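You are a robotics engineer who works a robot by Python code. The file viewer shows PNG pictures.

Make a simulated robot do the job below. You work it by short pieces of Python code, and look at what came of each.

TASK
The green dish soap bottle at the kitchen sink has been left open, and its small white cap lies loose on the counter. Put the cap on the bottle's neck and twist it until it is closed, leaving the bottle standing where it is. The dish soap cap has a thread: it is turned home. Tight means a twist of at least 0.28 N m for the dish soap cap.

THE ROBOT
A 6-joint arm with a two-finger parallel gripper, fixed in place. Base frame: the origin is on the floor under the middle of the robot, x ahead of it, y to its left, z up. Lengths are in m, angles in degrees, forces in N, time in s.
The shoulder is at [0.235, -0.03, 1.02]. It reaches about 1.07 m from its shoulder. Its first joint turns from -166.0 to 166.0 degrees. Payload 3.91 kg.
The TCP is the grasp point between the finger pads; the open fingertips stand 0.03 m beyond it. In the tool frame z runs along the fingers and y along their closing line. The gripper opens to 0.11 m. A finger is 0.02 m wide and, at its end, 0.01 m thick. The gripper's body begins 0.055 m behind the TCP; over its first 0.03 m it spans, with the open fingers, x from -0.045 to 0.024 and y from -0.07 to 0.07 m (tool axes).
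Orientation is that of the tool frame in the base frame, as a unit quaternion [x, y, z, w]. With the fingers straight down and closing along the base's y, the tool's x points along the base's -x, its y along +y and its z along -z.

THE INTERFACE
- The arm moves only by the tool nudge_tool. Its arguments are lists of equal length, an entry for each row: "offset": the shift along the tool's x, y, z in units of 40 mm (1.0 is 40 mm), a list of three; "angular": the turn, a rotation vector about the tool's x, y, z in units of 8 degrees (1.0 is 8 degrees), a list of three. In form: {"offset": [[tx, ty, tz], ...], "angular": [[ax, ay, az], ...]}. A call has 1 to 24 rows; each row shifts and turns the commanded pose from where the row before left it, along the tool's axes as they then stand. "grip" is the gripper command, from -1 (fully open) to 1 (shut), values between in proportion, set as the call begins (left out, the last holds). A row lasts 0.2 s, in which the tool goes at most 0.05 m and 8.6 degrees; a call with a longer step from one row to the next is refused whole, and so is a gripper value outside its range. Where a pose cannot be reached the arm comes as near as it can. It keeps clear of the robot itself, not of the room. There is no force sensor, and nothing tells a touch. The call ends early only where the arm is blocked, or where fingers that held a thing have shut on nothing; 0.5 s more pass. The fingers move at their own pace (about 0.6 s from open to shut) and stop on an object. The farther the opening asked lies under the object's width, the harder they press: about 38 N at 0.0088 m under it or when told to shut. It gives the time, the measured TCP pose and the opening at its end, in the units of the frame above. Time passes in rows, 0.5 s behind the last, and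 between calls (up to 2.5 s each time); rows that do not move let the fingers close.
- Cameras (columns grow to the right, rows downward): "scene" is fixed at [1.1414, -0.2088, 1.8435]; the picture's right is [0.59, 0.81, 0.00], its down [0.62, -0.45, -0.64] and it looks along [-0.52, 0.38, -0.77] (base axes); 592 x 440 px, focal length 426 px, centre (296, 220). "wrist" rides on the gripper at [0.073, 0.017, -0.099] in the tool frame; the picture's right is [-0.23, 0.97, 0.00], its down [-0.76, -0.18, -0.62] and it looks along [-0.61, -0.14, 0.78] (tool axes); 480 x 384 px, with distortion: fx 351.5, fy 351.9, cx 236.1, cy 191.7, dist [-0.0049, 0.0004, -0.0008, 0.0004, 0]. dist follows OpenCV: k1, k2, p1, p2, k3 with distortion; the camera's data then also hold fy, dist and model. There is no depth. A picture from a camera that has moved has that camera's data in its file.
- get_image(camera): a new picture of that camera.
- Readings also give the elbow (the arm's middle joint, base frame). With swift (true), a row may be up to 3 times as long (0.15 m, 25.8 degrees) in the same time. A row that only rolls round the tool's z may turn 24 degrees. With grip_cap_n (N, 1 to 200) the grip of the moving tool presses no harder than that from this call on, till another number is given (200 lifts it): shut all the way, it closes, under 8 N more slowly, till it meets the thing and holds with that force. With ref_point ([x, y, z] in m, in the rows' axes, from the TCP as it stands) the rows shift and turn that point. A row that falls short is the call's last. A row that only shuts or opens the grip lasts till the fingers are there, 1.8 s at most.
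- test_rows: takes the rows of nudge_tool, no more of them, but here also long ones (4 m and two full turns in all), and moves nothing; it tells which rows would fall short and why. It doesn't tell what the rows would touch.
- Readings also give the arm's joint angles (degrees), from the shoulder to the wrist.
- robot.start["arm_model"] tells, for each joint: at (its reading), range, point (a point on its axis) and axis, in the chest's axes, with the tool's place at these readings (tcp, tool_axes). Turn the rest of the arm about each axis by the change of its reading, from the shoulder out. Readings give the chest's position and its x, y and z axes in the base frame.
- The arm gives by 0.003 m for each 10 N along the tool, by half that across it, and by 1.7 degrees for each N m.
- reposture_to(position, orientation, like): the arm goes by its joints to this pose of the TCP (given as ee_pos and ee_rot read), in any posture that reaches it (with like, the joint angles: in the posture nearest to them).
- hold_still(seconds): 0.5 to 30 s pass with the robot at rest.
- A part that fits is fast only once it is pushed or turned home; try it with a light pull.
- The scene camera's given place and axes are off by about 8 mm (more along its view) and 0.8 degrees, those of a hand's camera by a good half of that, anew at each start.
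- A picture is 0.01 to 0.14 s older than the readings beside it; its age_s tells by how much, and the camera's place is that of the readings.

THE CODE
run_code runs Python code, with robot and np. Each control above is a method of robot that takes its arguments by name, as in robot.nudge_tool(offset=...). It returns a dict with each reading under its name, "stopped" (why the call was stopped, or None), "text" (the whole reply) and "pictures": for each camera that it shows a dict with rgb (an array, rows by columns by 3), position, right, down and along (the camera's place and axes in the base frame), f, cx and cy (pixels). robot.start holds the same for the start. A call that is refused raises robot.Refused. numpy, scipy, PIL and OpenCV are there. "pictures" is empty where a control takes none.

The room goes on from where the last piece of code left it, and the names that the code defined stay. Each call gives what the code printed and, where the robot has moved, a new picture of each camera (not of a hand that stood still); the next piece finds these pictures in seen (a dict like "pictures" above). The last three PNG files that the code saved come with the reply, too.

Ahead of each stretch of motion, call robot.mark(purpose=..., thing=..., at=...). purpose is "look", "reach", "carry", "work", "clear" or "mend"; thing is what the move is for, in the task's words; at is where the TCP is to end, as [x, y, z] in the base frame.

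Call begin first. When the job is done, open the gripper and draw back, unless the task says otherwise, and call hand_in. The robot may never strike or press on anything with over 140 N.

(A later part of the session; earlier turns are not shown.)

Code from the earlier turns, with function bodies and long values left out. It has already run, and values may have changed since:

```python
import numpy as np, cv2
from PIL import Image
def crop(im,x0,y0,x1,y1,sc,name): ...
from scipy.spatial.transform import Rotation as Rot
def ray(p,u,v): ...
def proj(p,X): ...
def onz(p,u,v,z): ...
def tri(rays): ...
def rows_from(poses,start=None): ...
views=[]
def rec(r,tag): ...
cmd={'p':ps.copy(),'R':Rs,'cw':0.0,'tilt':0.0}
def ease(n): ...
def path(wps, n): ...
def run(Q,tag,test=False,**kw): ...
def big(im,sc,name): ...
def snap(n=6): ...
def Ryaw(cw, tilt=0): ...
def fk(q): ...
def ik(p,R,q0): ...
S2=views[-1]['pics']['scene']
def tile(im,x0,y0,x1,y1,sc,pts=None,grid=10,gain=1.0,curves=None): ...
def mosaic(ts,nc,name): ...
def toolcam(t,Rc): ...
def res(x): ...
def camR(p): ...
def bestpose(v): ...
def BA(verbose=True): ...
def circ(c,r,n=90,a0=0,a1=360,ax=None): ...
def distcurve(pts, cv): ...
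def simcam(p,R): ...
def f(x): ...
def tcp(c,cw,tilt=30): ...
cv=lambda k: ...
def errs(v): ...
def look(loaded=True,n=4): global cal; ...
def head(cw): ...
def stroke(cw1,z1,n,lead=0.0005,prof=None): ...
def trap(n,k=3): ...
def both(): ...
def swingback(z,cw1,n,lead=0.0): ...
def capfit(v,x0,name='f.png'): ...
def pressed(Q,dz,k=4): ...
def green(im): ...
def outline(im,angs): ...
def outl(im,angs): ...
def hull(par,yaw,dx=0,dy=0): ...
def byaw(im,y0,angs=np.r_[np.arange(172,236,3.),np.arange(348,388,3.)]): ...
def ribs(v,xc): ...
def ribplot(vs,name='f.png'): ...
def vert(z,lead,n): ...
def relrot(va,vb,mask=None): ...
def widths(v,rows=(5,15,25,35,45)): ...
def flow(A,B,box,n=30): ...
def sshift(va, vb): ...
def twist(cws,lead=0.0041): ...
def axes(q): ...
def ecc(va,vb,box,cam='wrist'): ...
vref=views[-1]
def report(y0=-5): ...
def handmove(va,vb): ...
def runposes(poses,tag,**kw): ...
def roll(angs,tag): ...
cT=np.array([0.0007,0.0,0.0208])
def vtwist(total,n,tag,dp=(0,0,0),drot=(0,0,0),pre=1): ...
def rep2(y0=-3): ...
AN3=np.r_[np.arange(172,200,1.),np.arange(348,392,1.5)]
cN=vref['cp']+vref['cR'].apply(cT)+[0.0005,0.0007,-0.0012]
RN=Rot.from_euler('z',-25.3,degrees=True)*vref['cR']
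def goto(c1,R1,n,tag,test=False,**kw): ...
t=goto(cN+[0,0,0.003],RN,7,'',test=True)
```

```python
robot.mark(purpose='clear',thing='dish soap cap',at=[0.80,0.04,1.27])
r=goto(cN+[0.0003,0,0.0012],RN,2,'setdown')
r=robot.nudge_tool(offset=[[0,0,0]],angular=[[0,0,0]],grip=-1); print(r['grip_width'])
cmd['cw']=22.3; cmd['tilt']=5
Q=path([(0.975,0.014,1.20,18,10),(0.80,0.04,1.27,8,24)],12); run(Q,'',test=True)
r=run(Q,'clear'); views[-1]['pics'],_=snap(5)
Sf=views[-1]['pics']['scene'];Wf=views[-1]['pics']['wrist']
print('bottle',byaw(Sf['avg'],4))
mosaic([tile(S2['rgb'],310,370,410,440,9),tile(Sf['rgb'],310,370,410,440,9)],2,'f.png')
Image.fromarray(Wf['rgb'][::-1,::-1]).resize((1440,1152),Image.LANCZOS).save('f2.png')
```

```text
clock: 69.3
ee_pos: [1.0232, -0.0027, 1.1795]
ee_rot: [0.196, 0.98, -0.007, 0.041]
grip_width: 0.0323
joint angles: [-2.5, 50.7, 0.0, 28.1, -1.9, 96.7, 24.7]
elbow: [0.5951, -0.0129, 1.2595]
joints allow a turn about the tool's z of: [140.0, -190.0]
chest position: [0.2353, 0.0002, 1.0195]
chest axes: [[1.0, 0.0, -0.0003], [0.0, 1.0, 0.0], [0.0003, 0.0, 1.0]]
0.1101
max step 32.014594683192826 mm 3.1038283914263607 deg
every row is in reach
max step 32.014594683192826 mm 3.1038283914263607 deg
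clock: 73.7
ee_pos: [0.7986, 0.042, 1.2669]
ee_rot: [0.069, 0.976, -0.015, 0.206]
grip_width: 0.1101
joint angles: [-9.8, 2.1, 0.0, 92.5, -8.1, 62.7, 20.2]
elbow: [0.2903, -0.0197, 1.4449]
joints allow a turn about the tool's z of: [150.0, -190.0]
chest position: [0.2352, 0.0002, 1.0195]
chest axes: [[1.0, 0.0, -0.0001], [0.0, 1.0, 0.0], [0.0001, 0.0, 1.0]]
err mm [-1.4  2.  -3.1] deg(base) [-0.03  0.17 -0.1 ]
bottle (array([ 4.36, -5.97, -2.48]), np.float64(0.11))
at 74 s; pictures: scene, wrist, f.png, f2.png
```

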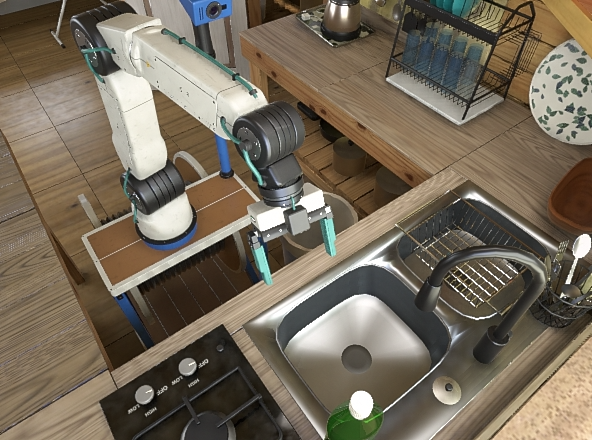

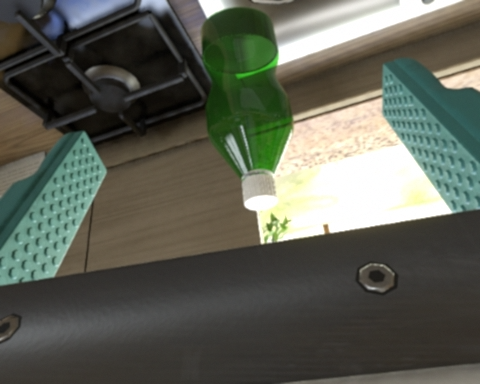

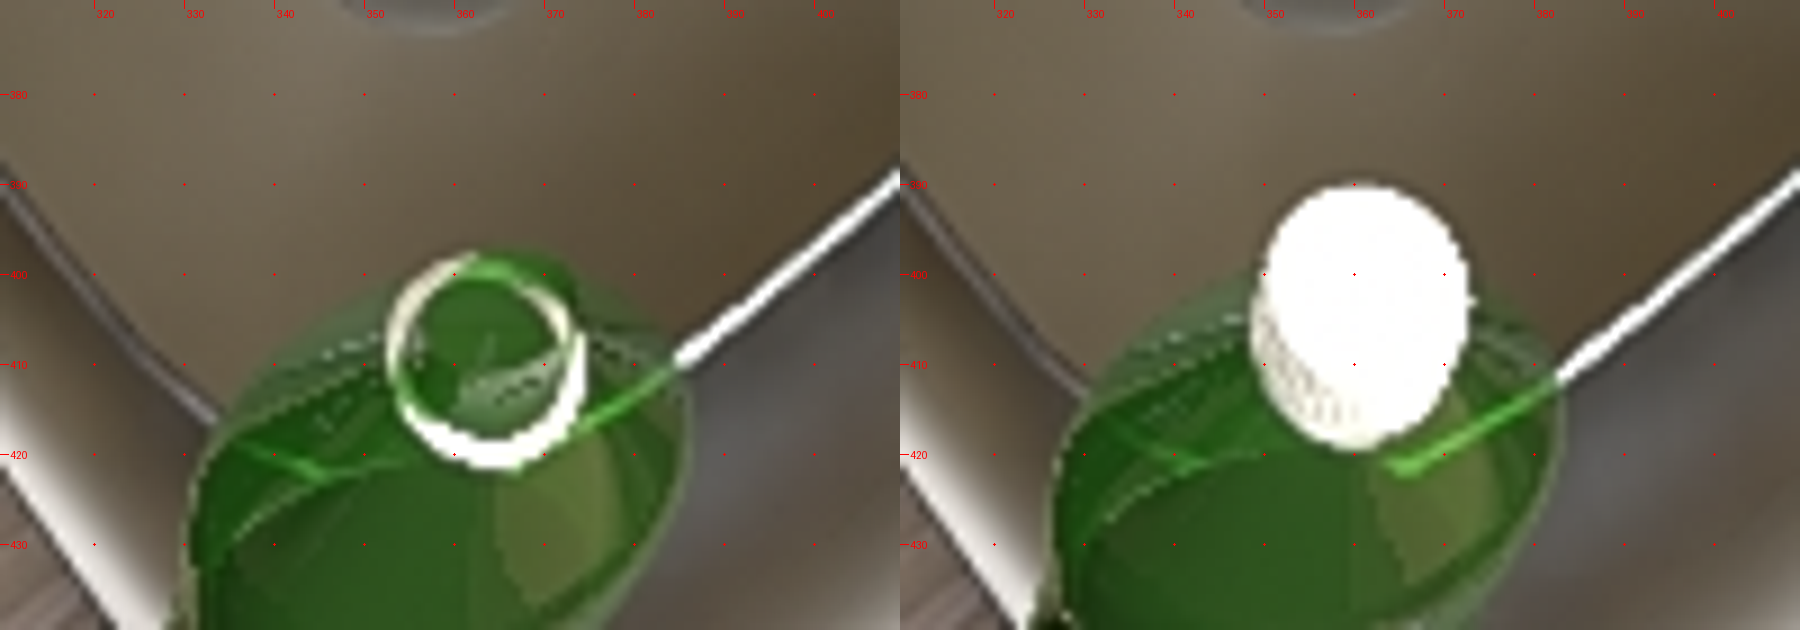

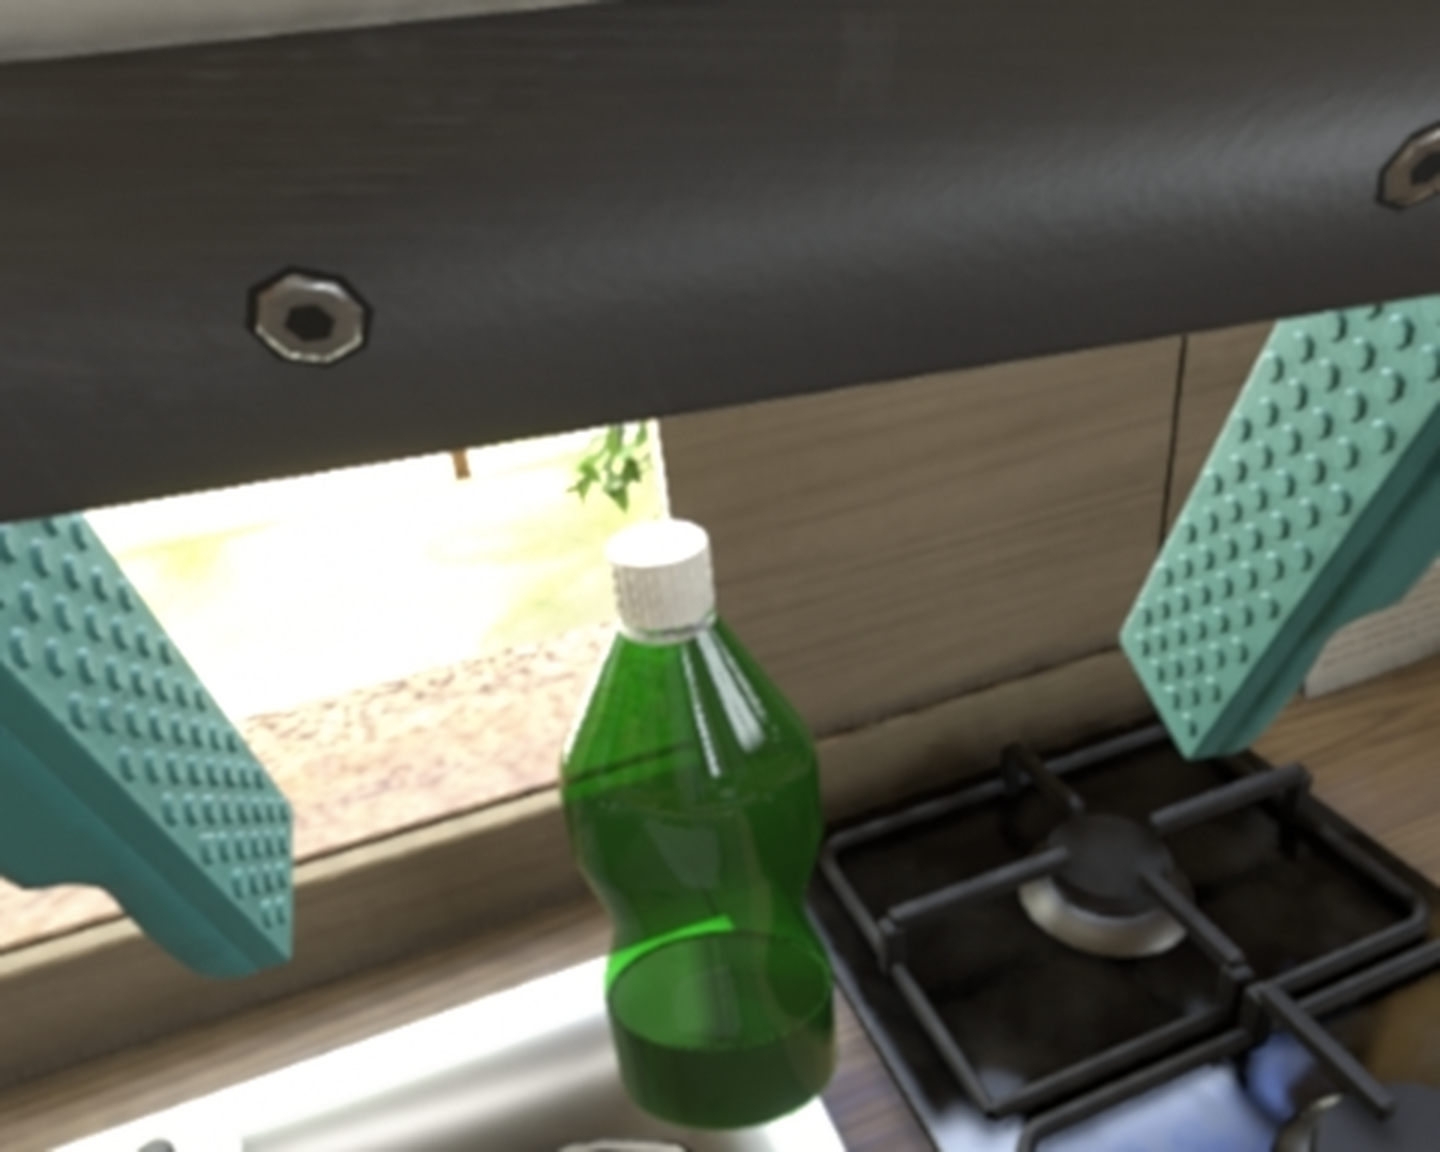

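Request:
hand_in()

```text
Handed in.
```

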